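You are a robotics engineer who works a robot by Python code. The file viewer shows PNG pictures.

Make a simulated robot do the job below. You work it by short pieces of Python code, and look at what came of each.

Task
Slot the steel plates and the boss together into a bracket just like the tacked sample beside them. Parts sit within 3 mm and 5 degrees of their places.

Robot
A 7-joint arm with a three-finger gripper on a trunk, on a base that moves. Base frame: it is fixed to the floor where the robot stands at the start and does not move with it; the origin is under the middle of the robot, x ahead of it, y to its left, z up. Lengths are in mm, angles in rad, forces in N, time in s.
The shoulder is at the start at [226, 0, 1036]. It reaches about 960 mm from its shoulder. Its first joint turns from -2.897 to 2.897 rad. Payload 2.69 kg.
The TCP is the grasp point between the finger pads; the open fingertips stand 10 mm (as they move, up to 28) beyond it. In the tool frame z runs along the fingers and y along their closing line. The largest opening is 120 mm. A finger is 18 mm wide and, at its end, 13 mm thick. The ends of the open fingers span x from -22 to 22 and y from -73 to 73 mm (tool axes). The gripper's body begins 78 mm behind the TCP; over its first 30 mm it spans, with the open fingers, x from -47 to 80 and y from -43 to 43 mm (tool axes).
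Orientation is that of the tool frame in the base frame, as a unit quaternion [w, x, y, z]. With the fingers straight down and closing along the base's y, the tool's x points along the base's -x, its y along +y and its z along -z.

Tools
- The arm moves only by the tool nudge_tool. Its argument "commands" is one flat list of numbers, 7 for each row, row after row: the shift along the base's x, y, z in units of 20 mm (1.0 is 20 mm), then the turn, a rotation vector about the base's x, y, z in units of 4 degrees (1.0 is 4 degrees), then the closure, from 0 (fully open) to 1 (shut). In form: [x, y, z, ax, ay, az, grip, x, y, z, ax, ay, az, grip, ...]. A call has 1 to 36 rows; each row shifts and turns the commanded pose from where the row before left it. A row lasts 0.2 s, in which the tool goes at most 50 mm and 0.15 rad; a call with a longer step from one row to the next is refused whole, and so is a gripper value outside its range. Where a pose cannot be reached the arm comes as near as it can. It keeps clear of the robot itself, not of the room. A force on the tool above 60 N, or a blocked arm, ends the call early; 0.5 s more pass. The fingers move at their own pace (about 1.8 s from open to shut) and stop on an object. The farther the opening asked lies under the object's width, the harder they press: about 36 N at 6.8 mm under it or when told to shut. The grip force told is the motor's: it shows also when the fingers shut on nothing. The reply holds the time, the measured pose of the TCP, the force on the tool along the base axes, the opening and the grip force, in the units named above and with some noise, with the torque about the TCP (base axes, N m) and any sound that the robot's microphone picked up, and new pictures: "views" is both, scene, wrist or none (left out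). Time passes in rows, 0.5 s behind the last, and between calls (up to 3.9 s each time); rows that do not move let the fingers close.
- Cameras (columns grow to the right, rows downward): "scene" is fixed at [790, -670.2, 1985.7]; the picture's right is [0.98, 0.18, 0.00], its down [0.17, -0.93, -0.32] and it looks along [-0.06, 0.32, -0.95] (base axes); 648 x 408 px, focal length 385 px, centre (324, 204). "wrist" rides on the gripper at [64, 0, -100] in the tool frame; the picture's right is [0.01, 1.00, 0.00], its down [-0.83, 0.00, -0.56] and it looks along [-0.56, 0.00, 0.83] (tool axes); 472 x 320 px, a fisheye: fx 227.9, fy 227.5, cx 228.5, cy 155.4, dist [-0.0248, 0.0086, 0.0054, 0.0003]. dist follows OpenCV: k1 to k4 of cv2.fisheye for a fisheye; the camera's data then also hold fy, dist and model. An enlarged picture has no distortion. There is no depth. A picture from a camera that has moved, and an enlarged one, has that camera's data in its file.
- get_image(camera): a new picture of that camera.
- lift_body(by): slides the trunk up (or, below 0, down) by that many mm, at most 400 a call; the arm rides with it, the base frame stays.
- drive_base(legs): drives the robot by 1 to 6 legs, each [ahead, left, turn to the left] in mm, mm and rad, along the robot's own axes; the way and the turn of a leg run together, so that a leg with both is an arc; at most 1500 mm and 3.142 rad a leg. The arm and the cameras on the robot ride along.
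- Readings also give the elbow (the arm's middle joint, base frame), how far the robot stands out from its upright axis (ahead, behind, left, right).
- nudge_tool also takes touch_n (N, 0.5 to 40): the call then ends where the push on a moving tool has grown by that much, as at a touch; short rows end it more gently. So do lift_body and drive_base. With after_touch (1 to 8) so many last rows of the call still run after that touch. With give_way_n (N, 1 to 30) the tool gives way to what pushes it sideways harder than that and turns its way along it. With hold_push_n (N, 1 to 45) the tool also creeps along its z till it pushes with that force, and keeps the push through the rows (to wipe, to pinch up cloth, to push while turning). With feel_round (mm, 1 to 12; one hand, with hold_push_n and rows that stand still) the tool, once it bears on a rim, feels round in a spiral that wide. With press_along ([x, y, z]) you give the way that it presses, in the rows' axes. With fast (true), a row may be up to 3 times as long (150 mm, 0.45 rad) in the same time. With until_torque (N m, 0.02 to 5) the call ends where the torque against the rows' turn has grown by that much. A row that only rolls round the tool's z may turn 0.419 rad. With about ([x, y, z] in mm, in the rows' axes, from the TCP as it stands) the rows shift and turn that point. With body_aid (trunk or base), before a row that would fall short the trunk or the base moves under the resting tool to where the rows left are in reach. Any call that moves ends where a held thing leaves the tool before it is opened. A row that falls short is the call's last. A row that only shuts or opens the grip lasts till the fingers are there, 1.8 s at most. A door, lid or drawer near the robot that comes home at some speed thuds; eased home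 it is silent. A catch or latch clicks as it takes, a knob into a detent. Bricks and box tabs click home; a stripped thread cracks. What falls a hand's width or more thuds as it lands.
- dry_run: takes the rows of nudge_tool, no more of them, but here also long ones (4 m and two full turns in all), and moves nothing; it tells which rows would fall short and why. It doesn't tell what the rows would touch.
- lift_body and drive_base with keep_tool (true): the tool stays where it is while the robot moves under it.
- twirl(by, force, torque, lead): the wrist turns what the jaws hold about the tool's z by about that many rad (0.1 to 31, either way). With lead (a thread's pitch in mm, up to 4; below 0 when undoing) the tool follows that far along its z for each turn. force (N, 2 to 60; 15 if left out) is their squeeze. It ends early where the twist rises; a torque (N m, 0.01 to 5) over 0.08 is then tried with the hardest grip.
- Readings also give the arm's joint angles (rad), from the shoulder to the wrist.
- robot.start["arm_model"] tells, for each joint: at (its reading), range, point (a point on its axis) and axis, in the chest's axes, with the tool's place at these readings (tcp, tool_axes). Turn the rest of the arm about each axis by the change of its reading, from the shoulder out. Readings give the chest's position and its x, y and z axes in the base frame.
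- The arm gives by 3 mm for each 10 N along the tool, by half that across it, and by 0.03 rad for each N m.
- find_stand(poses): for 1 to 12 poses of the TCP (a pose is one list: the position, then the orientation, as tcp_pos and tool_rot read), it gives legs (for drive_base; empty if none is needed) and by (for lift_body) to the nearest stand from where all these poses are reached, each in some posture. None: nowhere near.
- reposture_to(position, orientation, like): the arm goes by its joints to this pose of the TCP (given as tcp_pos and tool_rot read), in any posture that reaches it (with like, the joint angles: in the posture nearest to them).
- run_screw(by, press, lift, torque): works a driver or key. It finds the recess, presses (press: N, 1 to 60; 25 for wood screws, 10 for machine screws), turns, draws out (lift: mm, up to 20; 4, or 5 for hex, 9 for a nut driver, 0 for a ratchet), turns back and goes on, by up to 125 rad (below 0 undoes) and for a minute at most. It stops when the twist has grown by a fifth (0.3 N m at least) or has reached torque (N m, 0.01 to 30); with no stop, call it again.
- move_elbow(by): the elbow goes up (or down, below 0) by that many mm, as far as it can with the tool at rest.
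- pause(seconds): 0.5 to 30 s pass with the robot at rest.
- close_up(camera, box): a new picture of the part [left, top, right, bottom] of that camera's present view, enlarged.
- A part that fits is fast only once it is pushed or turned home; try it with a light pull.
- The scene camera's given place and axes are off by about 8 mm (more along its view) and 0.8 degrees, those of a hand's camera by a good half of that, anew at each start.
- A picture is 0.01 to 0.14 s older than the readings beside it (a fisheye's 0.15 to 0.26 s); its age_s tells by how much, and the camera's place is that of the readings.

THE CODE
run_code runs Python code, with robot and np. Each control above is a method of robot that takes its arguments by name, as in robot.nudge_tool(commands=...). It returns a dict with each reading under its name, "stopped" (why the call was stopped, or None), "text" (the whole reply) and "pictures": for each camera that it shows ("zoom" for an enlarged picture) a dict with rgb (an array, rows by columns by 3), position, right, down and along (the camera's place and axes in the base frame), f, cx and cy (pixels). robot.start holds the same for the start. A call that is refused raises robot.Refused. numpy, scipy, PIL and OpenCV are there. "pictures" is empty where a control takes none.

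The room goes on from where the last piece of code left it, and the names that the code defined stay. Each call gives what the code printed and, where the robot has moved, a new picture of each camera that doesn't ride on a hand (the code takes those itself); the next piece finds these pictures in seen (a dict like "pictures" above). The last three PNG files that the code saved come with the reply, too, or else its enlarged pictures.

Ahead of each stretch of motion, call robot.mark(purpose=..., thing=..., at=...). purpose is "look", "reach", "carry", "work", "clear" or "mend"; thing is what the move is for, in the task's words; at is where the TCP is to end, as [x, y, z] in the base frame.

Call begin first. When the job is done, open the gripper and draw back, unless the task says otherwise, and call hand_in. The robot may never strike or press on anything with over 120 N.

Request:
begin()

```text
The code runs in /workdir/runs/start0.
time: 0.0
tcp_pos: [634.3, 134.3, 1074.3]
tool_rot: [-0.002, 0.0, 1.0, 0.0]
contact_force: [-0.2, -0.5, -0.5]
moment: [-0.03, 0.03, 0.0]
width: 120.0
grip_force: 0.0
joint angles: [-1.314, 1.976, 1.154, 1.77, -2.072, -1.861, -0.616]
elbow: [342.7, 305.7, 1193.0]
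trunk travel left (down, up): [-613.0, 0.0]
robot x, y, heading: [-0.1, 0.4, 0.001]
stands out: [685.0, 306.0, 381.0, 306.0]
chest position: [125.5, -0.6, 1036.3]
chest axes: [[1.0, 0.0, 0.0], [0.0, 1.0, 0.0], [0.0, 0.0, 1.0]]
at 0 s; pictures: scene
```

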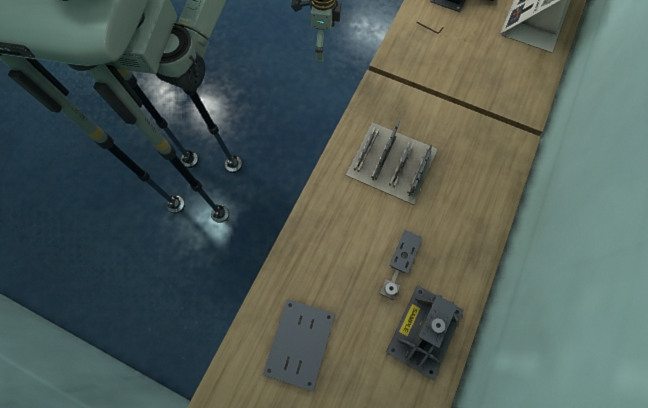

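```python
from PIL import Image
print(robot.start.keys())
for k,v in robot.start.items():
    if k not in('pictures','text'): print(k,v)
p=robot.start['pictures']['scene']
print({k:v for k,v in p.items() if k!='rgb'})
def save(p,name,s=1):
    im=Image.fromarray(np.asarray(p['rgb']).astype(np.uint8))
    if s!=1: im=im.resize((int(im.width*s),int(im.height*s)),Image.LANCZOS)
    im.save(name)
Z={}
for n,b in dict(sample=[375,280,475,385],rack=[340,112,445,212],top=[365,222,445,305]).items():
    r=robot.close_up(camera='scene',box=b)
    Z[n]=r['pictures']['zoom']
    print(n,{k:v for k,v in Z[n].items() if k!='rgb'},Z[n]['rgb'].shape)
    save(Z[n],n+'.png')
```

```text
dict_keys(['stopped', 'text', 'time', 'tcp_pos', 'tool_rot', 'contact_force', 'moment', 'width', 'grip_force', 'joint angles', 'elbow', 'trunk travel left (down, up)', 'robot x, y, heading', 'stands out', 'chest position', 'chest axes', 'pictures', 'arm_model'])
stopped None
time 0.0
tcp_pos [634.3, 134.3, 1074.3]
tool_rot [-0.002, 0.0, 1.0, 0.0]
contact_force [-0.2, -0.5, -0.5]
moment [-0.03, 0.03, 0.0]
width 120.0
grip_force 0.0
joint angles [-1.314, 1.976, 1.154, 1.77, -2.072, -1.861, -0.616]
elbow [342.7, 305.7, 1193.0]
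trunk travel left (down, up) [-613.0, 0.0]
robot x, y, heading [-0.1, 0.4, 0.001]
stands out [685.0, 306.0, 381.0, 306.0]
chest position [125.5, -0.6, 1036.3]
chest axes [[1.0, 0.0, 0.0], [0.0, 1.0, 0.0], [0.0, 0.0, 1.0]]
arm_model {'at': [-1.31511, 1.97589, 1.15419, 1.76959, -2.07118, -1.86122, -0.6168], 'range': [[-2.86234, 2.86234], [-1.15192, 2.16421], [-2.56563, 2.56563], [0.03491, 2.56563], [-2.86234, 2.86234], [-2.00713, 2.00713], [-3.00197, 3.00197]], 'point': [[100.0, 0.0, 100.0], [100.0, 0.0, 0.0], [125.1, 96.0, 42.6], [213.5, 306.5, 155.0], [317.5, 270.8, 204.2], [508.9, 135.3, 274.4], [508.9, 135.3, 204.4]], 'axis': [[0.0, 0.0, -1.0], [0.9675, -0.253, 0.0], [0.2325, 0.8892, 0.394], [0.4826, 0.2463, -0.8405], [0.7819, -0.5536, 0.2867], [-0.5779, -0.8161, -0.0001], [0.0003, -0.0001, -1.0]], 'slides': [False, False, False, False, False, False, False], 'tcp': [509.0, 135.3, 39.0], 'tool_axes': [[-1.0, -0.0007, -0.0003], [-0.0007, 1.0, -0.0001], [0.0003, -0.0001, -1.0]]}
{'position': array([ 790. , -670.2, 1985.7]), 'right': array([0.9844, 0.1757, 0.    ]), 'down': array([ 0.1663, -0.9317, -0.323 ]), 'along': array([-0.0567,  0.3179, -0.9464]), 'f': 384.9, 'cx': 324.0, 'cy': 204.0, 'age_s': 0.037}
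sample {'position': array([ 790. , -670.2, 1985.7]), 'right': array([0.9844, 0.1757, 0.    ]), 'down': array([ 0.1663, -0.9317, -0.323 ]), 'along': array([-0.0567,  0.3179, -0.9464]), 'f': 1495.7, 'cx': -68.5, 'cy': -295.3, 'age_s': 0.037} (408, 648, 3)
rack {'position': array([ 790. , -670.2, 1985.7]), 'right': array([0.9844, 0.1757, 0.    ]), 'down': array([ 0.1663, -0.9317, -0.323 ]), 'along': array([-0.0567,  0.3179, -0.9464]), 'f': 1570.5, 'cx': 44.5, 'cy': 375.4, 'age_s': 0.037} (408, 648, 3)
top {'position': array([ 790. , -670.2, 1985.7]), 'right': array([0.9844, 0.1757, 0.    ]), 'down': array([ 0.1663, -0.9317, -0.323 ]), 'along': array([-0.0567,  0.3179, -0.9464]), 'f': 1892.2, 'cx': -74.2, 'cy': -88.5, 'age_s': 0.037} (408, 648, 3)
at 0 s; pictures: sample.png, rack.png, top.png
```

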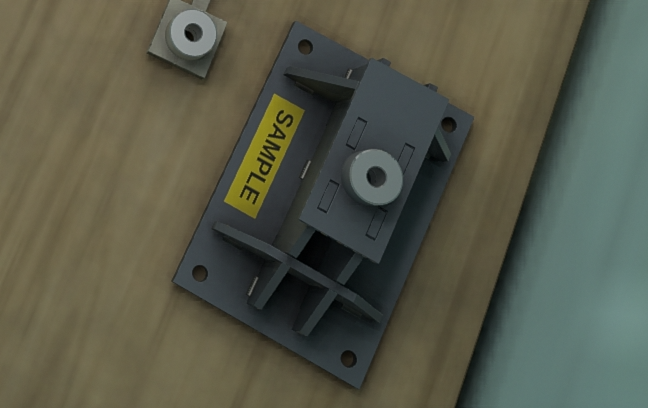

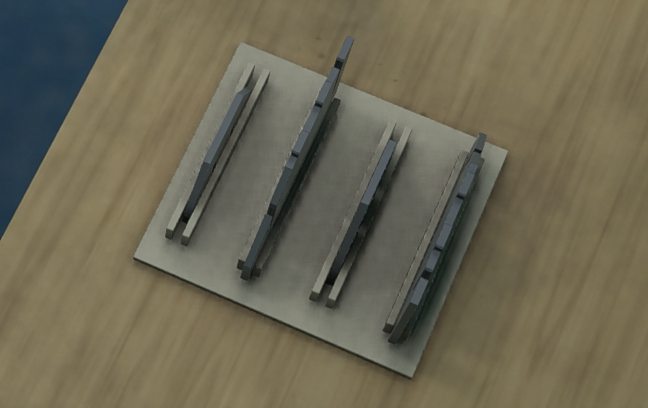

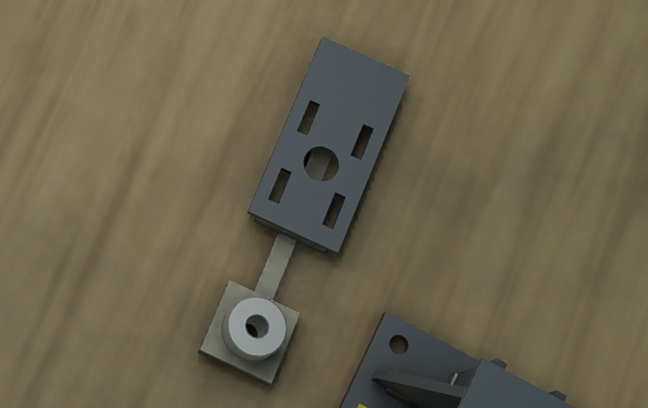

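```python
for n,b in dict(base=[250,292,350,398],samp2=[388,283,464,335],samp3=[385,330,461,382]).items():
    r=robot.close_up(camera='scene',box=b)
    Z[n]=r['pictures']['zoom']
    print(n,{k:v for k,v in Z[n].items() if k in('f','cx','cy')},Z[n]['rgb'].shape)
    save(Z[n],n+'.png',1.5)
```

```text
base {'f': 1481.6, 'cx': 416.4, 'cy': -338.7} (408, 648, 3)
samp2 {'f': 3020.2, 'cx': -476.3, 'cy': -619.8} (408, 648, 3)
samp3 {'f': 3020.2, 'cx': -452.8, 'cy': -988.6} (408, 648, 3)
at 0 s; pictures: base.png, samp2.png, samp3.png
```

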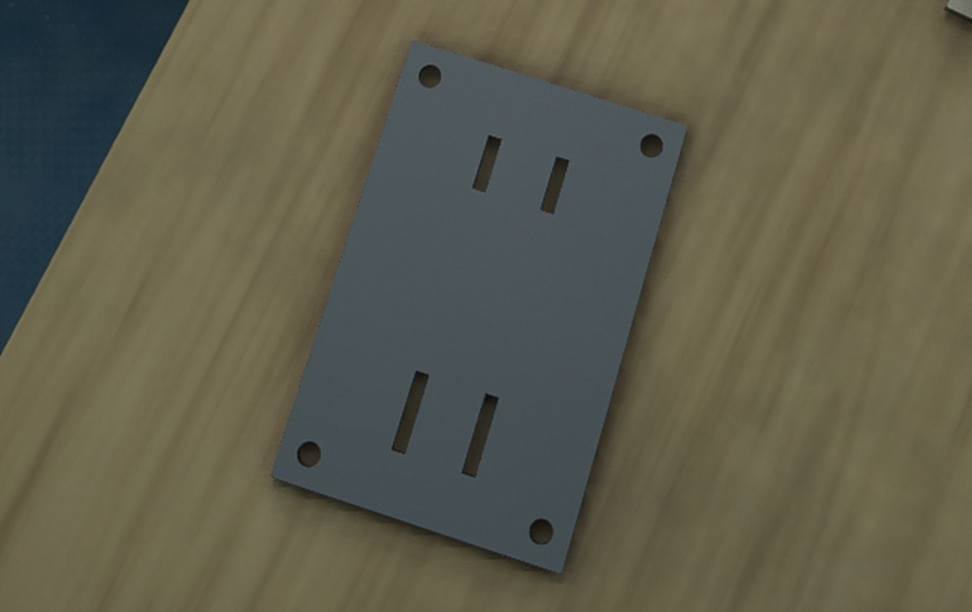

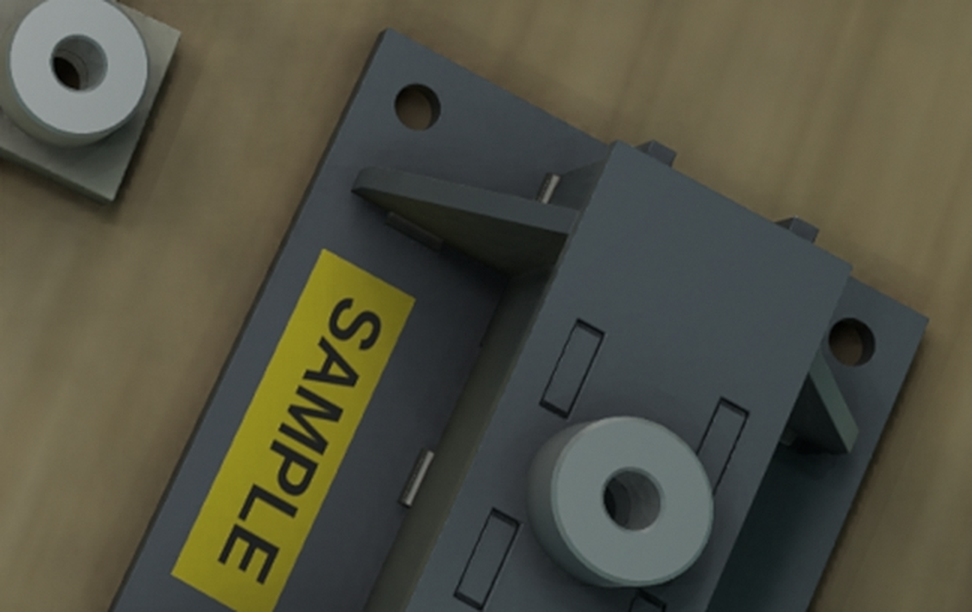

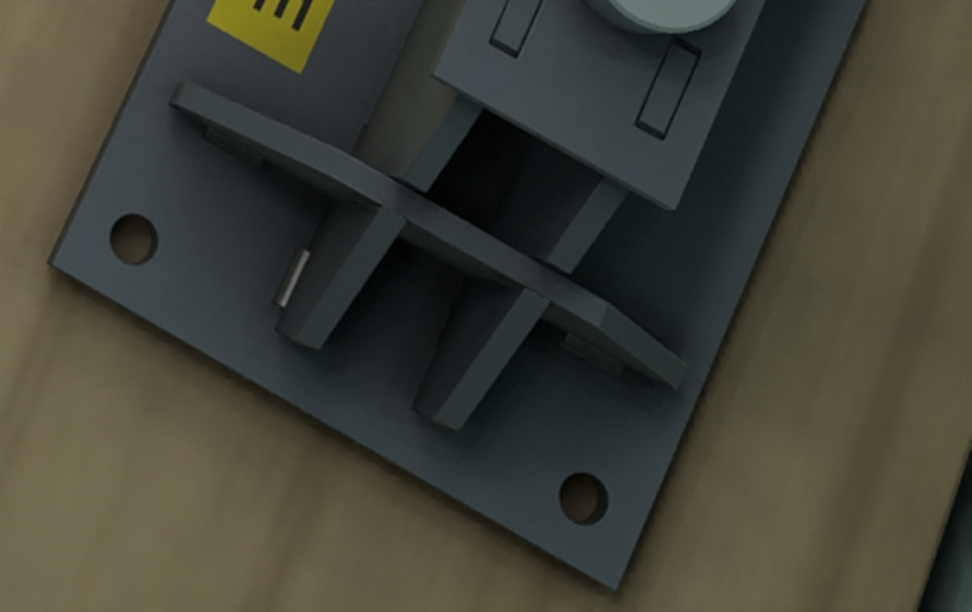

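```python
r=robot.get_image(camera='wrist')
W0=r['pictures']['wrist']
print({k:v for k,v in W0.items() if k!='rgb'})
save(W0,'w0.png',2)
save(robot.start['pictures']['scene'],'s0.png',2)
```

```text
{'position': array([ 571.2,  135.9, 1174.9]), 'right': array([-7.1e-03,  1.0e+00, -4.0e-04]), 'down': array([0.8317, 0.0061, 0.5554]), 'along': array([ 0.5553,  0.0036, -0.8317]), 'f': 227.9, 'cx': 228.5, 'cy': 155.4, 'fy': 227.5, 'dist': array([-0.0248,  0.0086,  0.0054,  0.0003]), 'model': 'fisheye', 'age_s': 0.209}
at 0 s; pictures: w0.png, s0.png
```

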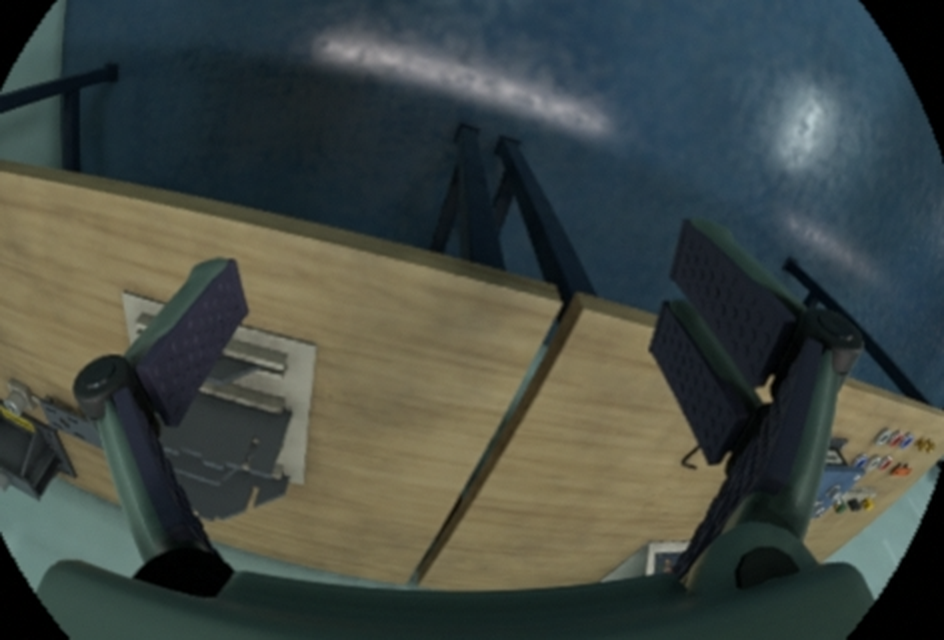

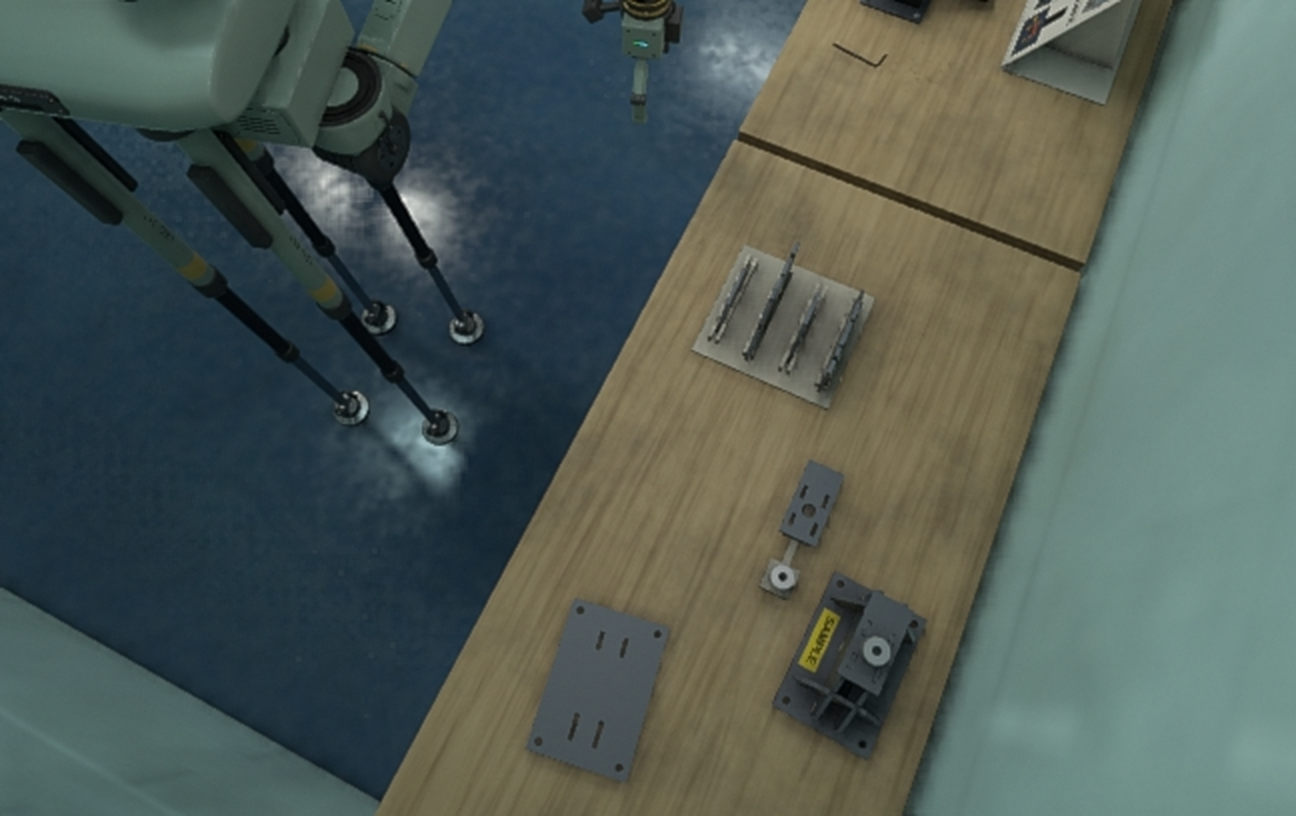

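```python
for n,b in dict(wr=[50,135,170,265],ws=[0,175,70,255],wt=[270,240,380,320]).items():
    r=robot.close_up(camera='wrist',box=b)
    Z[n]=r['pictures']['zoom']
    print(n,{k:v for k,v in Z[n].items() if k!='rgb'},Z[n]['rgb'].shape)
    save(Z[n],n+'.png',2)
```

```text
wr {'position': array([ 571.2,  135.9, 1174.9]), 'right': array([-7.1e-03,  1.0e+00, -4.0e-04]), 'down': array([0.8317, 0.0061, 0.5554]), 'along': array([ 0.5553,  0.0036, -0.8317]), 'f': 537.2, 'cx': 613.7, 'cy': 78.4, 'age_s': 0.209} (472, 472, 3)
ws {'position': array([ 571.2,  135.9, 1174.9]), 'right': array([-7.1e-03,  1.0e+00, -4.0e-04]), 'down': array([0.8317, 0.0061, 0.5554]), 'along': array([ 0.5553,  0.0036, -0.8317]), 'f': 491.5, 'cx': 889.1, 'cy': 15.8, 'age_s': 0.209} (472, 472, 3)
wt {'position': array([ 571.2,  135.9, 1174.9]), 'right': array([-7.1e-03,  1.0e+00, -4.0e-04]), 'down': array([0.8317, 0.0061, 0.5554]), 'along': array([ 0.5553,  0.0036, -0.8317]), 'f': 559.3, 'cx': -108.9, 'cy': -191.1, 'age_s': 0.209} (472, 472, 3)
at 0 s; pictures: wr.png, ws.png, wt.png
```

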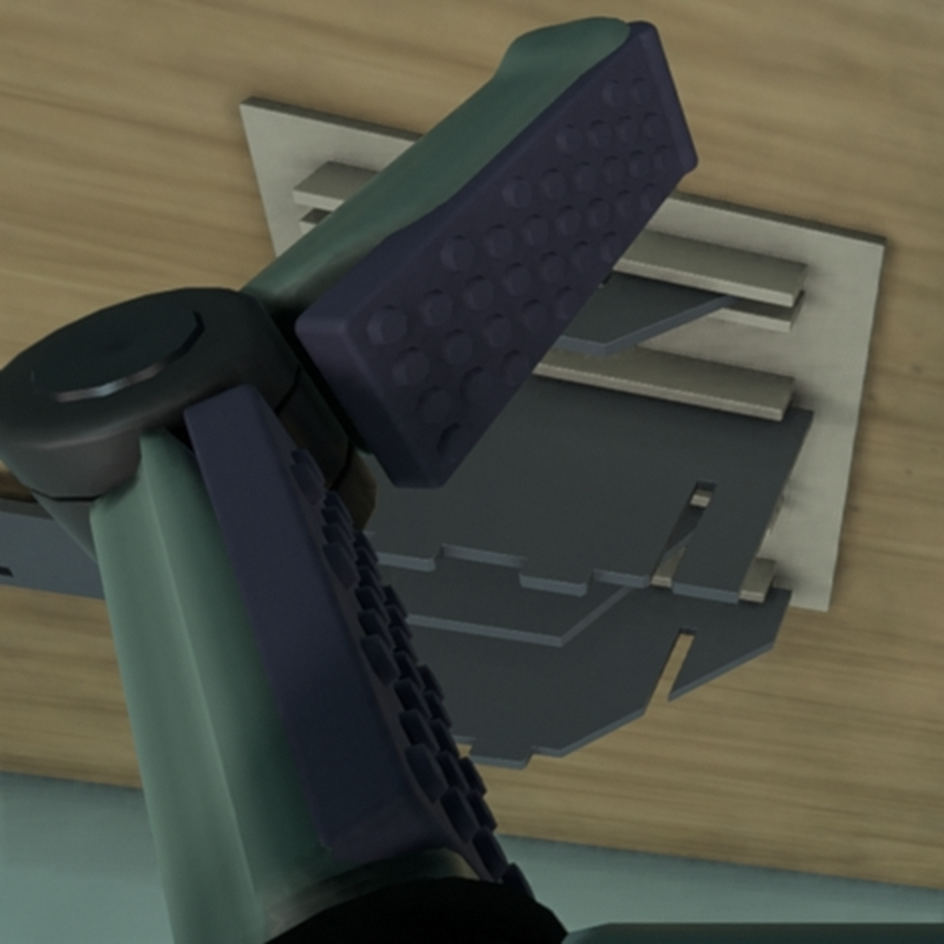

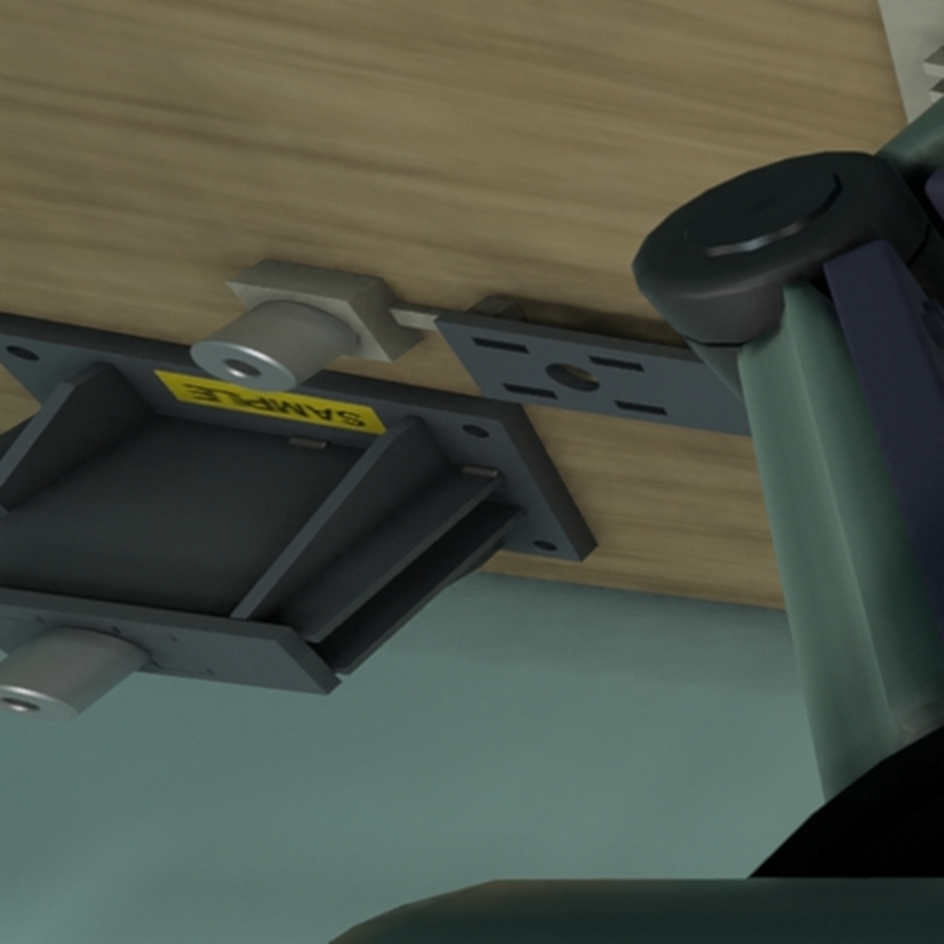

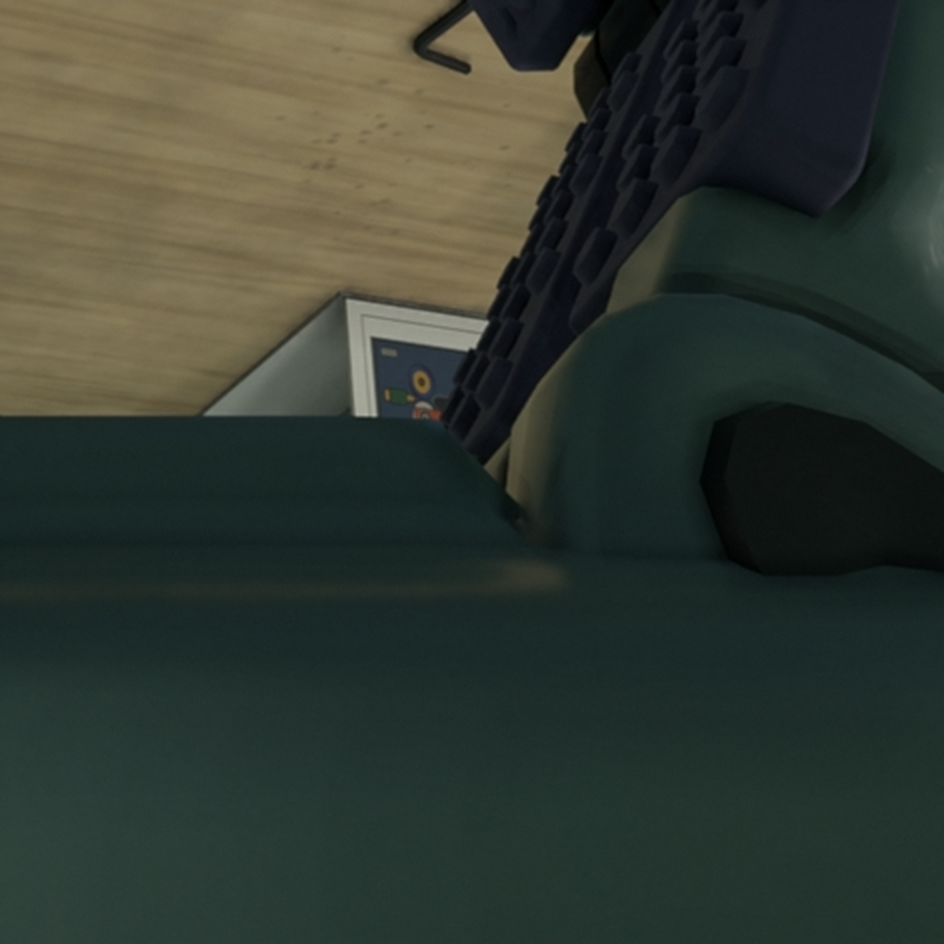

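```python
import cv2
from scipy.spatial.transform import Rotation as Rot
np.set_printoptions(precision=2,suppress=True,linewidth=150)
def ray(p,u,v,s=1):
    u=(u+.5)/s-.5; v=(v+.5)/s-.5
    if p.get('model')=='fisheye':
        K=np.array([[p['f'],0,p['cx']],[0,p['fy'],p['cy']],[0,0,1.]])
        x,y=cv2.fisheye.undistortPoints(np.array([[[u,v]]],float),K,np.array(p['dist'],float))[0,0]
    else:
        x=(u-p['cx'])/p['f']; y=(v-p['cy'])/p['f']
    d=np.array(p['along'])+x*np.array(p['right'])+y*np.array(p['down'])
    return np.array(p['position'],float),d/np.linalg.norm(d)
def tri(*rays):
    A=np.zeros((3,3));b=np.zeros(3)
    for o,d in rays:
        M=np.eye(3)-np.outer(d,d);A+=M;b+=M@o
    X=np.linalg.solve(A,b)
    return X,[float(np.linalg.norm((np.eye(3)-np.outer(d,d))@(X-o))) for o,d in rays]
def onz(r,z):
    o,d=r; return o+d*(z-o[2])/d[2]
def onplane(r,p0,n):
    o,d=r; return o+d*np.dot(np.array(p0)-o,n)/np.dot(d,n)
def proj(p,X,s=1):
    X=np.atleast_2d(X)-np.array(p['position'])
    c=np.stack([X@p['right'],X@p['down'],X@p['along']],1)
    if p.get('model')=='fisheye':
        r=np.hypot(c[:,0],c[:,1]);th=np.arctan2(r,c[:,2]);k=p['dist']
        td=th*(1+k[0]*th**2+k[1]*th**4+k[2]*th**6+k[3]*th**8)
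        uv=np.stack([p['f']*td*c[:,0]/r+p['cx'],p['fy']*td*c[:,1]/r+p['cy']],1)
    else:
        uv=np.stack([p['f']*c[:,0]/c[:,2]+p['cx'],p['f']*c[:,1]/c[:,2]+p['cy']],1)
    return (uv+.5)*s-.5
for a,b in [((134,258),(241,105)),((241,43),(884,246)),((507,151),(828,609)),((347,37),(737,598))]:
    print(tri(ray(Z['rack'],*a),ray(Z['wr'],*b,2)))
print('top plate')
print(tri(ray(Z['top'],248,212),ray(Z['ws'],437,321,2)))
print(tri(ray(Z['top'],321,163),ray(Z['ws'],573,377,2)))
print('boss',tri(ray(Z['top'],257,325),ray(Z['ws'],240,367,2)))
print('sample hole',tri(ray(Z['sample'],305,46),ray(Z['ws'],476,431,2)),tri(ray(Z['sample'],449,124),ray(Z['ws'],545,545,2)),tri(ray(Z['sample'],199,273),ray(Z['ws'],22,353,2)))
print('sample boss',tri(ray(Z['sample'],376,177),ray(Z['ws'],20,704,2)))
print('sample top corner',tri(ray(Z['samp2'],615,142,1.5),ray(Z['ws'],288,630,2)),tri(ray(Z['samp2'],851,266,1.5),ray(Z['ws'],329,693,2)))
```

```text
(array([ 766.77, -191.3 ,  866.37]), [8.141608684958957, 8.141608684958769])
(array([825.85,  12.53, 862.53]), [5.483172575495887, 5.483172575495853])
(array([1046.26,  -50.66,  866.92]), [5.735610792300273, 5.735610792300412])
(array([901.18, -25.68, 957.02]), [4.002471014936125, 4.002471014935861])
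top plate
(array([ 933.02, -454.05,  885.04]), [9.321006407168575, 9.321006407168374])
(array([ 971.42, -418.75,  885.93]), [9.710558213744358, 9.710558213744253])
boss (array([ 941.32, -520.84,  904.89]), [11.027052884439062, 11.027052884439174])
sample hole (array([1027.32, -513.3 ,  877.23]), [10.395408079682843, 10.395408079683014]) (array([1133.23, -550.57,  878.17]), [10.832562221304567, 10.83256222130474]) (array([ 968.17, -679.42,  877.78]), [11.696200657579077, 11.69620065757909])
sample boss (array([1054.58, -603.13,  989.17]), [10.405448005472847, 10.405448005472564])
sample top corner (array([1053.18, -526.03,  959.86]), [10.102503658425418, 10.102503658425302]) (array([1104.92, -544.38,  964.28]), [10.153221175681907, 10.153221175682209])
at 0 s; pictures: none, as the robot has not moved
```

```python
S0=robot.start['pictures']['scene']
zt=860
print('edge',[onz(ray(S0,*p,2),zt) for p in [(378,800),(560,470),(738,140)]])
print('back',[onz(ray(S0,*p,2),zt) for p in [(903,810),(1081,268)]])
B=[onz(ray(Z['base'],*p,1.5),zt+10) for p in [(414,41),(686,126),(561,572),(273,476)]]
print('base',B,[np.linalg.norm(B[i]-B[(i+1)%4]) for i in range(4)])
c=np.mean(B,0);ey=(B[0]+B[1]-B[2]-B[3]);ey/=np.linalg.norm(ey);ex=np.cross(ey,[0,0,1]);print(c,ex,np.degrees(np.arctan2(ex[1],ex[0])))
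for sl in [[(489,135),(502,139),(485,193),(472,188)],[(556,156),(570,160),(553,214),(540,210)],[(416,371),(430,374),(405,454),(391,450)],[(485,394),(499,397),(475,478),(461,473)]]:
    print([ (np.round(np.dot(onz(ray(Z['base'],*p,1.5),zt+10)-c,ex),1),np.round(np.dot(onz(ray(Z['base'],*p,1.5),zt+10)-c,ey),1)) for p in sl])
B=[onz(ray(Z['sample'],*p),zt+10) for p in [(295,21),(474,115),(360,388),(173,280)]]
print('sample',B,[np.linalg.norm(B[i]-B[(i+1)%4]) for i in range(4)])
B=[onz(ray(Z['rack'],*p),zt+5) for p in [(241,43),(507,151),(412,376),(134,258)]]
print('rack',B,[np.linalg.norm(B[i]-B[(i+1)%4]) for i in range(4)], np.degrees(np.arctan2(*(B[1]-B[0])[[1,0]])))
B=[onz(ray(Z['top'],*p),zt+25) for p in [(323,37),(409,75),(339,252),(248,212)]]
print('top',B,[np.linalg.norm(B[i]-B[(i+1)%4]) for i in range(4)], np.degrees(np.arctan2(*(B[1]-B[0])[[1,0]])))
for n,b in dict(rack1=[345,115,405,190],rack2=[385,135,445,205]).items():
    r=robot.close_up(camera='scene',box=b)
    Z[n]=r['pictures']['zoom']
    save(Z[n],n+'.png',2)
```

```text
edge [array([ 467.66, -890.82,  860.  ]), array([ 608.69, -411.68,  860.  ]), array([789.66, 225.37, 860.  ])]
back [array([1148.94, -781.22,  860.  ]), array([1381.13,   73.96,  860.  ])]
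base [array([ 671.46, -592.83,  870.  ]), array([ 809.14, -608.94,  870.  ]), array([ 785.77, -811.6 ,  870.  ]), array([ 647.71, -795.51,  870.  ])] [np.float64(138.616927697316), np.float64(204.00717609599832), np.float64(138.99520544460594), np.float64(204.06397208794104)]
[ 728.52 -702.22  870.  ] [ 0.99 -0.12  0.  ] -6.629675217827309
[(np.float64(-20.6), np.float64(70.5)), (np.float64(-14.0), np.float64(70.6)), (np.float64(-14.2), np.float64(44.6)), (np.float64(-20.9), np.float64(44.9))]
[(np.float64(13.3), np.float64(70.6)), (np.float64(20.3), np.float64(70.8)), (np.float64(19.8), np.float64(44.8)), (np.float64(13.3), np.float64(44.8))]
[(np.float64(-20.7), np.float64(-40.3)), (np.float64(-14.0), np.float64(-39.6)), (np.float64(-14.2), np.float64(-75.6)), (np.float64(-21.0), np.float64(-75.9))]
[(np.float64(13.3), np.float64(-40.5)), (np.float64(19.9), np.float64(-39.8)), (np.float64(19.9), np.float64(-76.0)), (np.float64(13.1), np.float64(-75.8))]
sample [array([1029.38, -490.35,  870.  ]), array([1162.94, -534.33,  870.  ]), array([1097.28, -728.75,  870.  ]), array([ 963.2 , -682.81,  870.  ])] [np.float64(140.62057917178967), np.float64(205.205283906319), np.float64(141.7266635651943), np.float64(203.51454373983535)]
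rack [array([829.91,  15.31, 865.  ]), array([1050.72,  -44.32,  865.  ]), array([ 995.68, -245.54,  865.  ]), array([ 774.16, -187.09,  865.  ])] [np.float64(228.72063084339877), np.float64(208.61928437299682), np.float64(229.0990441284432), np.float64(209.94501145948237)] -15.111850092256477
top [array([ 973.07, -336.99,  885.  ]), array([1026.17, -351.32,  885.  ]), array([ 996.21, -463.53,  885.  ]), array([ 941.51, -449.71,  885.  ])] [np.float64(54.999738851335884), np.float64(116.1418546324507), np.float64(56.416023513579276), np.float64(117.05903103328157)] -15.107931052945451
at 0 s; pictures: rack1.png, rack2.png
```

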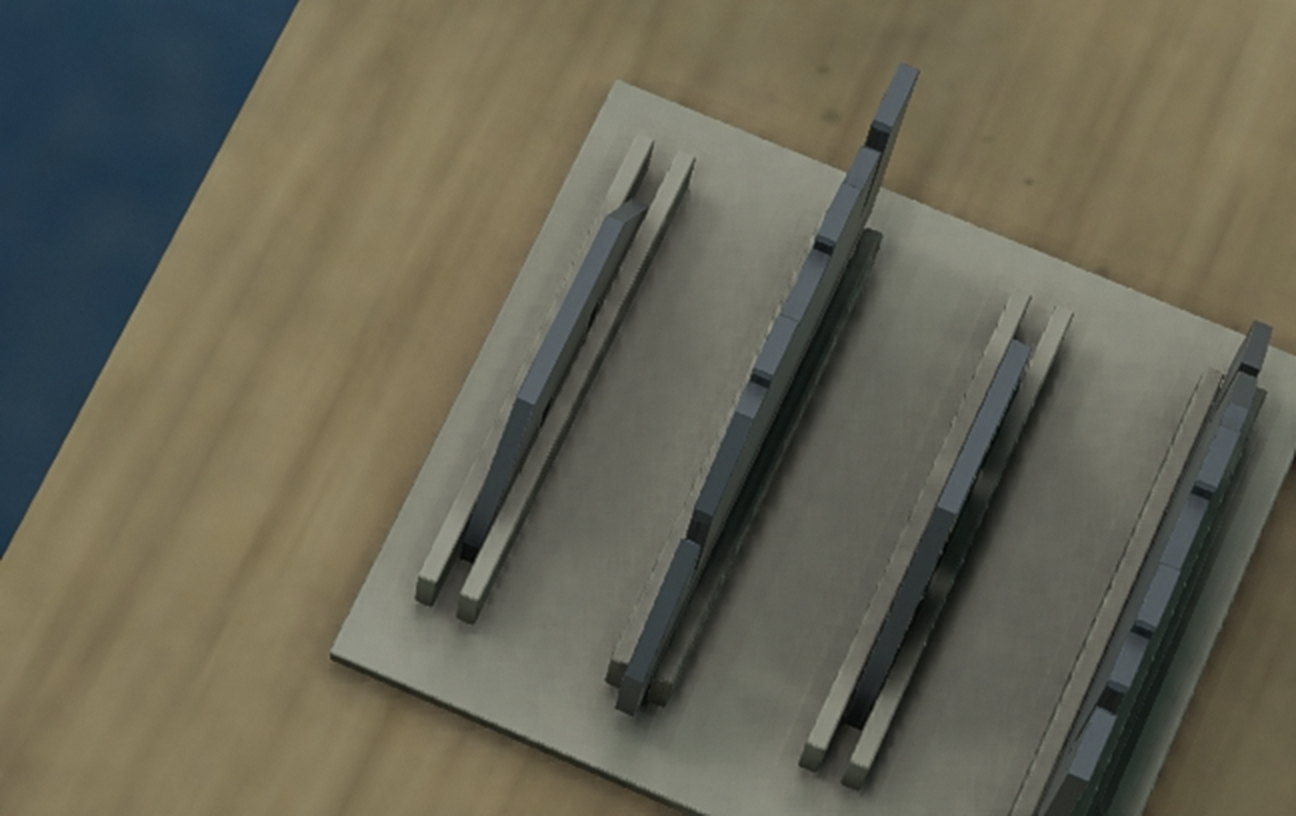

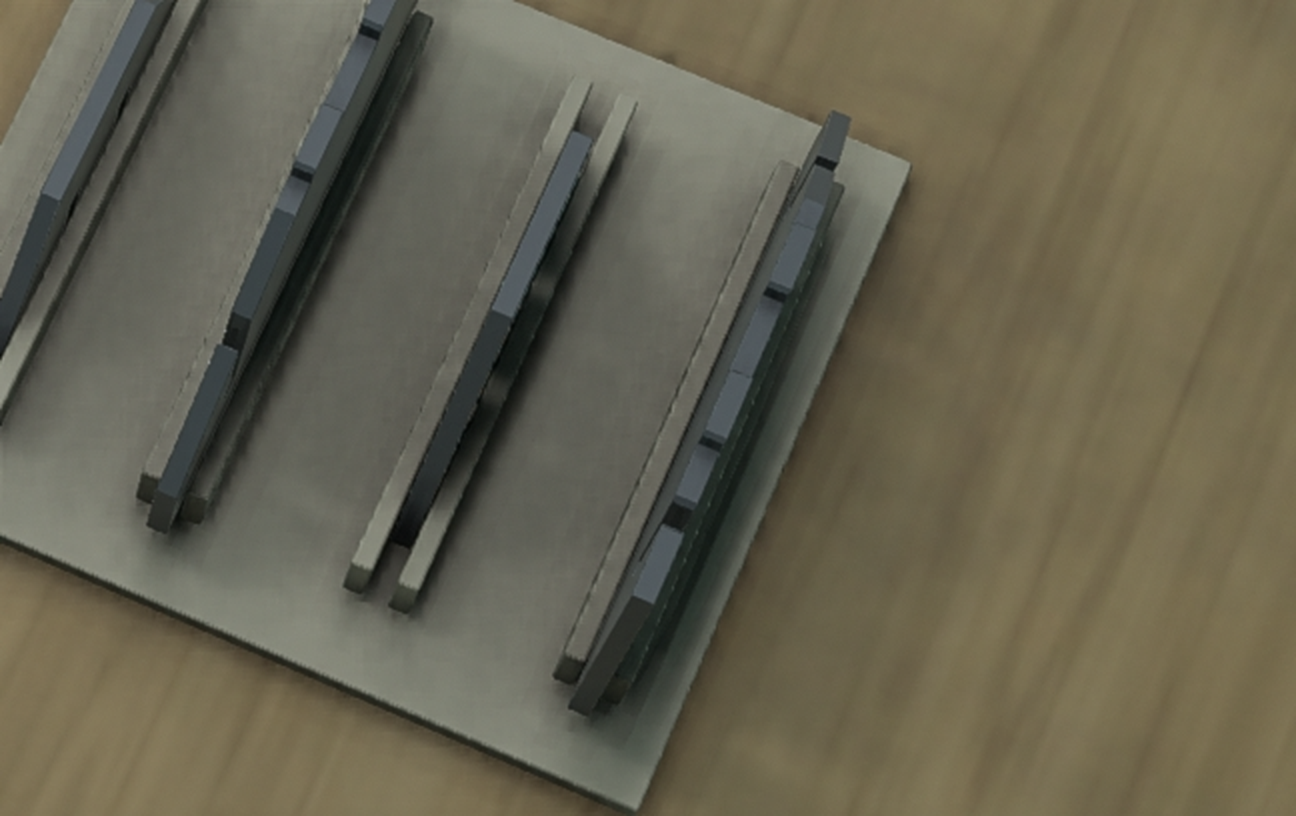

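```python
for i in range(5):
    r=robot.get_image(camera='wrist'); p=r['pictures']['wrist']
    print([k for k in r.keys()] if i==0 else '', r.get('tcp_pos'),r.get('tool_rot'),p['position'],np.round(p['right'],4).tolist(),np.round(p['along'],4).tolist())
AM=robot.start['arm_model']
from scipy.optimize import least_squares
def fk(q):
    R=np.eye(3);t=np.zeros(3);el=None
    for i in range(7):
        Ri=Rot.from_rotvec(np.array(AM['axis'][i])*(q[i]-AM['at'][i])).as_matrix();pt=np.array(AM['point'][i])
        if i==3: el=R@pt+t
        t=R@(pt-Ri@pt)+t;R=R@Ri
    return R@np.array(AM['tcp'])+t,R@np.array(AM['tool_axes']).T,el
def Rdown(psi):
    a=np.radians(psi);x=np.array([np.cos(a),np.sin(a),0]);z=np.array([0,0,-1.]);return np.stack([x,np.cross(z,x),z],1)
rng_=np.array(AM['range'])
def ik(P,R,stand,q0):
    Rb=Rot.from_euler('z',stand[2]).as_matrix();ch=np.array([stand[0],stand[1],1036.3])+Rb@[125.5,0,0]
    Pl=Rb.T@(np.array(P)-ch);Rl=Rb.T@R
    def f(q):
        p,r,_=fk(q);return np.r_[(p-Pl),300*Rot.from_matrix(r@Rl.T).as_rotvec(),0.5*(q-q0)*np.array([1,1,1,1,1,1,0])]
    s=least_squares(f,np.clip(q0,rng_[:,0]+1e-3,rng_[:,1]-1e-3),bounds=(rng_[:,0],rng_[:,1]))
    return s.x,np.linalg.norm(s.fun[:6]),Rb@fk(s.x)[2]+ch
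q0=np.array(AM['at'])
for stand in [(217,-234,-0.28),(240,-200,-0.45)]:
    print(stand)
    for n,P,psi in [('web2',(882,-105,965),75),('web2 up',(882,-105,1090),75),('web4',(998,-140,965),255),('web4 up',(998,-140,1090),255),('web4b',(998,-140,965),75),('rib1',(825,-92,925),75),('rib1',(825,-92,925),255),('base',(728,-702,965),83),('baseup',(728,-702,1090),83),('base',(728,-702,965),263),('base',(728,-702,965),-97),('base',(728,-702,930),173),('top',(984,-400,905),75),('boss',(941,-520,915),120)]:
        qq=q0.copy();qq[6]=np.radians(110-psi)
        q,e,el=ik(P,Rdown(psi),stand,qq);print('  ',n,psi,q,round(e,1),el)
```

```text
['stopped', 'text', 'taken', 'pictures'] None None [ 571.2  135.9 1174.9] [-0.0071, 1.0, -0.0004] [0.5553, 0.0036, -0.8317]
 None None [ 571.2  135.9 1174.9] [-0.0071, 1.0, -0.0004] [0.5553, 0.0036, -0.8317]
 None None [ 571.2  135.9 1174.9] [-0.0071, 1.0, -0.0004] [0.5553, 0.0036, -0.8317]
 None None [ 571.2  135.9 1174.9] [-0.0071, 1.0, -0.0004] [0.5553, 0.0036, -0.8317]
 None None [ 571.2  135.9 1174.9] [-0.0071, 1.0, -0.0004] [0.5553, 0.0036, -0.8317]
(217, -234, -0.28)
   web2 75 [-1.6   1.81  1.35  1.76 -1.85 -1.74  1.34] 0.0 [ 554.51   31.5  1130.07]
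   web2 up 75 [-1.54  1.97  1.2   1.54 -1.99 -1.92  1.4 ] 0.0 [ 565.37    4.12 1188.78]
   web4 255 [-1.25  1.83  1.45  1.34 -1.8  -1.74 -1.72] 0.0 [ 660.02  -30.89 1132.14]
   web4 up 255 [-1.15  2.    1.38  1.09 -1.88 -1.92 -1.62] 0.0 [ 669.35  -70.04 1191.62]
   web4b 75 [-1.25  1.83  1.45  1.34 -1.8  -1.74  1.42] 0.0 [ 659.99  -30.86 1132.13]
   rib1 75 [-1.77  1.75  1.36  1.96 -1.82 -1.7   1.32] 0.0 [ 497.82   52.62 1106.87]
   rib1 255 [-1.77  1.75  1.36  1.96 -1.82 -1.7  -1.82] 0.0 [ 497.87   52.61 1106.87]
   base 83 [-0.24  1.89  1.42  1.7  -1.9  -1.67 -0.1 ] 0.0 [ 772.51 -346.18 1152.84]
   baseup 83 [-0.2   2.08  1.33  1.48 -2.07 -1.82 -0.  ] 0.0 [ 740.08 -356.49 1218.98]
   base 263 [-0.24  2.16  1.7   1.65 -2.2  -1.42 -3.  ] 22.1 [ 732.82 -344.7  1233.9 ]
   base -97 [-0.2   1.72  1.28  1.7  -1.77 -1.83  3.  ] 0.0 [ 784.1  -358.91 1100.81]
   base 173 [-0.24  1.83  1.46  1.74 -1.85 -1.64 -1.69] 0.0 [ 779.05 -345.51 1132.09]
   top 75 [-0.87  1.76  1.5   1.52 -1.76 -1.65  0.88] 0.0 [ 746.71 -129.11 1106.49]
   boss 120 [-0.65  1.78  1.49  1.54 -1.78 -1.65 -0.14] 0.0 [ 774.08 -201.22 1113.47]
(240, -200, -0.45)
   web2 75 [-1.79  1.79  1.32  1.78 -1.85 -1.76  1.33] 0.0 [ 556.76   33.82 1124.39]
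   web2 up 75 [-1.73  1.95  1.17  1.57 -1.97 -1.94  1.39] 0.0 [ 570.1     8.01 1181.28]
   web4 255 [-1.44  1.82  1.44  1.38 -1.8  -1.74 -1.73] 0.0 [ 661.84  -26.05 1131.03]
   web4 up 255 [-1.35  1.99  1.36  1.13 -1.89 -1.92 -1.64] 0.0 [ 671.23  -63.58 1190.55]
   web4b 75 [-1.44  1.82  1.44  1.38 -1.8  -1.74  1.41] 0.0 [ 661.81  -26.02 1131.03]
   rib1 75 [-1.96  1.73  1.34  1.99 -1.81 -1.72  1.32] 0.0 [ 499.4    53.5  1100.06]
   rib1 255 [-1.96  1.73  1.34  1.99 -1.81 -1.72 -1.83] 0.0 [ 499.45   53.49 1100.06]
   base 83 [-0.41  1.88  1.41  1.73 -1.91 -1.67 -0.12] 0.0 [ 782.19 -347.65 1151.96]
   baseup 83 [-0.37  2.07  1.31  1.51 -2.08 -1.83 -0.03] 0.0 [ 750.2  -357.31 1217.96]
   base 263 [-0.41  2.16  1.69  1.66 -2.21 -1.42 -3.  ] 27.3 [ 742.22 -344.94 1234.16]
   base -97 [-0.4   1.83  1.37  1.73 -1.86 -1.73  3.  ] 0.0 [ 786.98 -351.27 1134.95]
   base 173 [-0.41  1.83  1.45  1.77 -1.85 -1.64 -1.71] 0.0 [ 788.58 -347.07 1131.48]
   top 75 [-1.06  1.76  1.49  1.57 -1.76 -1.65  0.86] 0.0 [ 752.45 -124.21 1106.21]
   boss 120 [-0.84  1.78  1.48  1.58 -1.78 -1.65 -0.16] 0.0 [ 781.82 -197.31 1113.28]
at 0 s; pictures: none, as the robot has not moved
```

```python
LOG=[]
def show(r):
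    print('stopped:',r['stopped']);print(r['text'])
    LOG.append({k:v for k,v in r.items() if k!='pictures'})
    global last; last=r
def zoom(cam,box,name,s=2,sv=True):
    p=robot.close_up(camera=cam,box=[int(round(b)) for b in box])['pictures']['zoom'];Z[name]=p
    if sv: save(p,name+'.png',s)
    return p
def wpic(name,s=2):
    p=robot.get_image(camera='wrist')['pictures']['wrist'];Z[name]=p;save(p,name+'.png',s);return p
robot.mark(purpose='reach',thing='steel plates in the rack',at=[866,-281,1074])
r=robot.drive_base(legs=[[120,-70,-0.165]]);show(r)
wpic('w1')
```

```text
stopped: None
time: 1.6
tcp_pos: [763.7, -48.1, 1074.4]
tool_rot: [0.0, 0.079, 0.997, 0.0]
contact_force: [-0.3, 0.4, 0.0]
moment: [0.04, 0.05, 0.01]
width: 120.0
grip_force: 0.0
joint angles: [-1.314, 1.976, 1.154, 1.77, -2.072, -1.861, -0.616]
elbow: [499.0, 167.3, 1192.9]
trunk travel left (down, up): [-613.0, 0.0]
robot x, y, heading: [114.2, -77.9, -0.16]
stands out: [686.0, 306.0, 381.0, 306.0]
chest position: [240.1, -99.3, 1035.8]
chest axes: [[0.9874, -0.1583, -0.0003], [0.1583, 0.9874, 0.0001], [0.0003, -0.0002, 1.0]]
at 2 s; pictures: scene, w1.png
```

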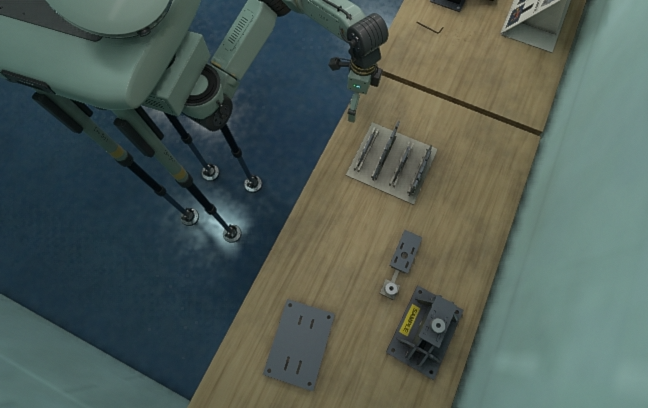

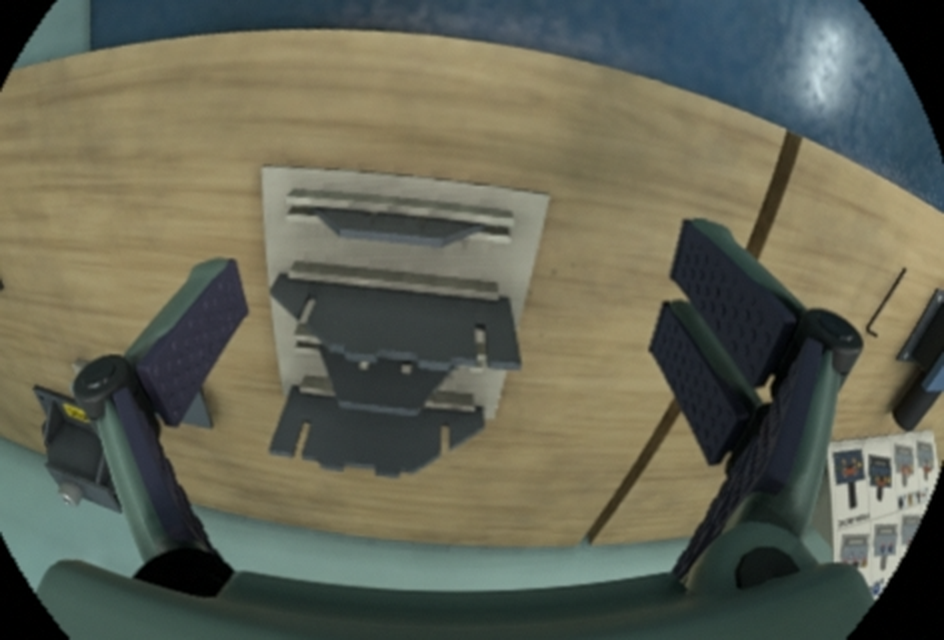

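```python
zoom('wrist',[125,75,205,175],'w1a')
zoom('wrist',[195,85,280,190],'w1b')
zoom('wrist',[130,150,255,245],'w1c')
zoom('wrist',[125,75,280,245],'w1all',sv=False)
zoom('wrist',[10,180,80,265],'w1s',sv=False)
for n in ['w1','w1a','w1b','w1c']: print(n,{k:v for k,v in Z[n].items() if k!='rgb'})
```

```text
w1 {'position': array([ 699.7,  -36. , 1175.9]), 'right': array([0.15, 0.99, 0.  ]), 'down': array([ 0.82, -0.13,  0.56]), 'along': array([ 0.55, -0.09, -0.83]), 'f': 227.9, 'cx': 228.5, 'cy': 155.4, 'fy': 227.5, 'dist': array([-0.02,  0.01,  0.01,  0.  ]), 'model': 'fisheye', 'age_s': 0.201}
w1a {'position': array([ 699.7,  -36. , 1175.9]), 'right': array([0.15, 0.99, 0.  ]), 'down': array([ 0.82, -0.13,  0.56]), 'along': array([ 0.55, -0.09, -0.83]), 'f': 953.1, 'cx': 531.5, 'cy': 382.8, 'age_s': 0.201}
w1b {'position': array([ 699.7,  -36. , 1175.9]), 'right': array([0.15, 0.99, 0.  ]), 'down': array([ 0.82, -0.13,  0.56]), 'along': array([ 0.55, -0.09, -0.83]), 'f': 977.1, 'cx': 194.1, 'cy': 319.2, 'age_s': 0.201}
w1c {'position': array([ 699.7,  -36. , 1175.9]), 'right': array([0.15, 0.99, 0.  ]), 'down': array([ 0.82, -0.13,  0.56]), 'along': array([ 0.55, -0.09, -0.83]), 'f': 763.8, 'cx': 377.2, 'cy': 73.5, 'age_s': 0.201}
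at 2 s; pictures: w1a.png, w1b.png, w1c.png
```

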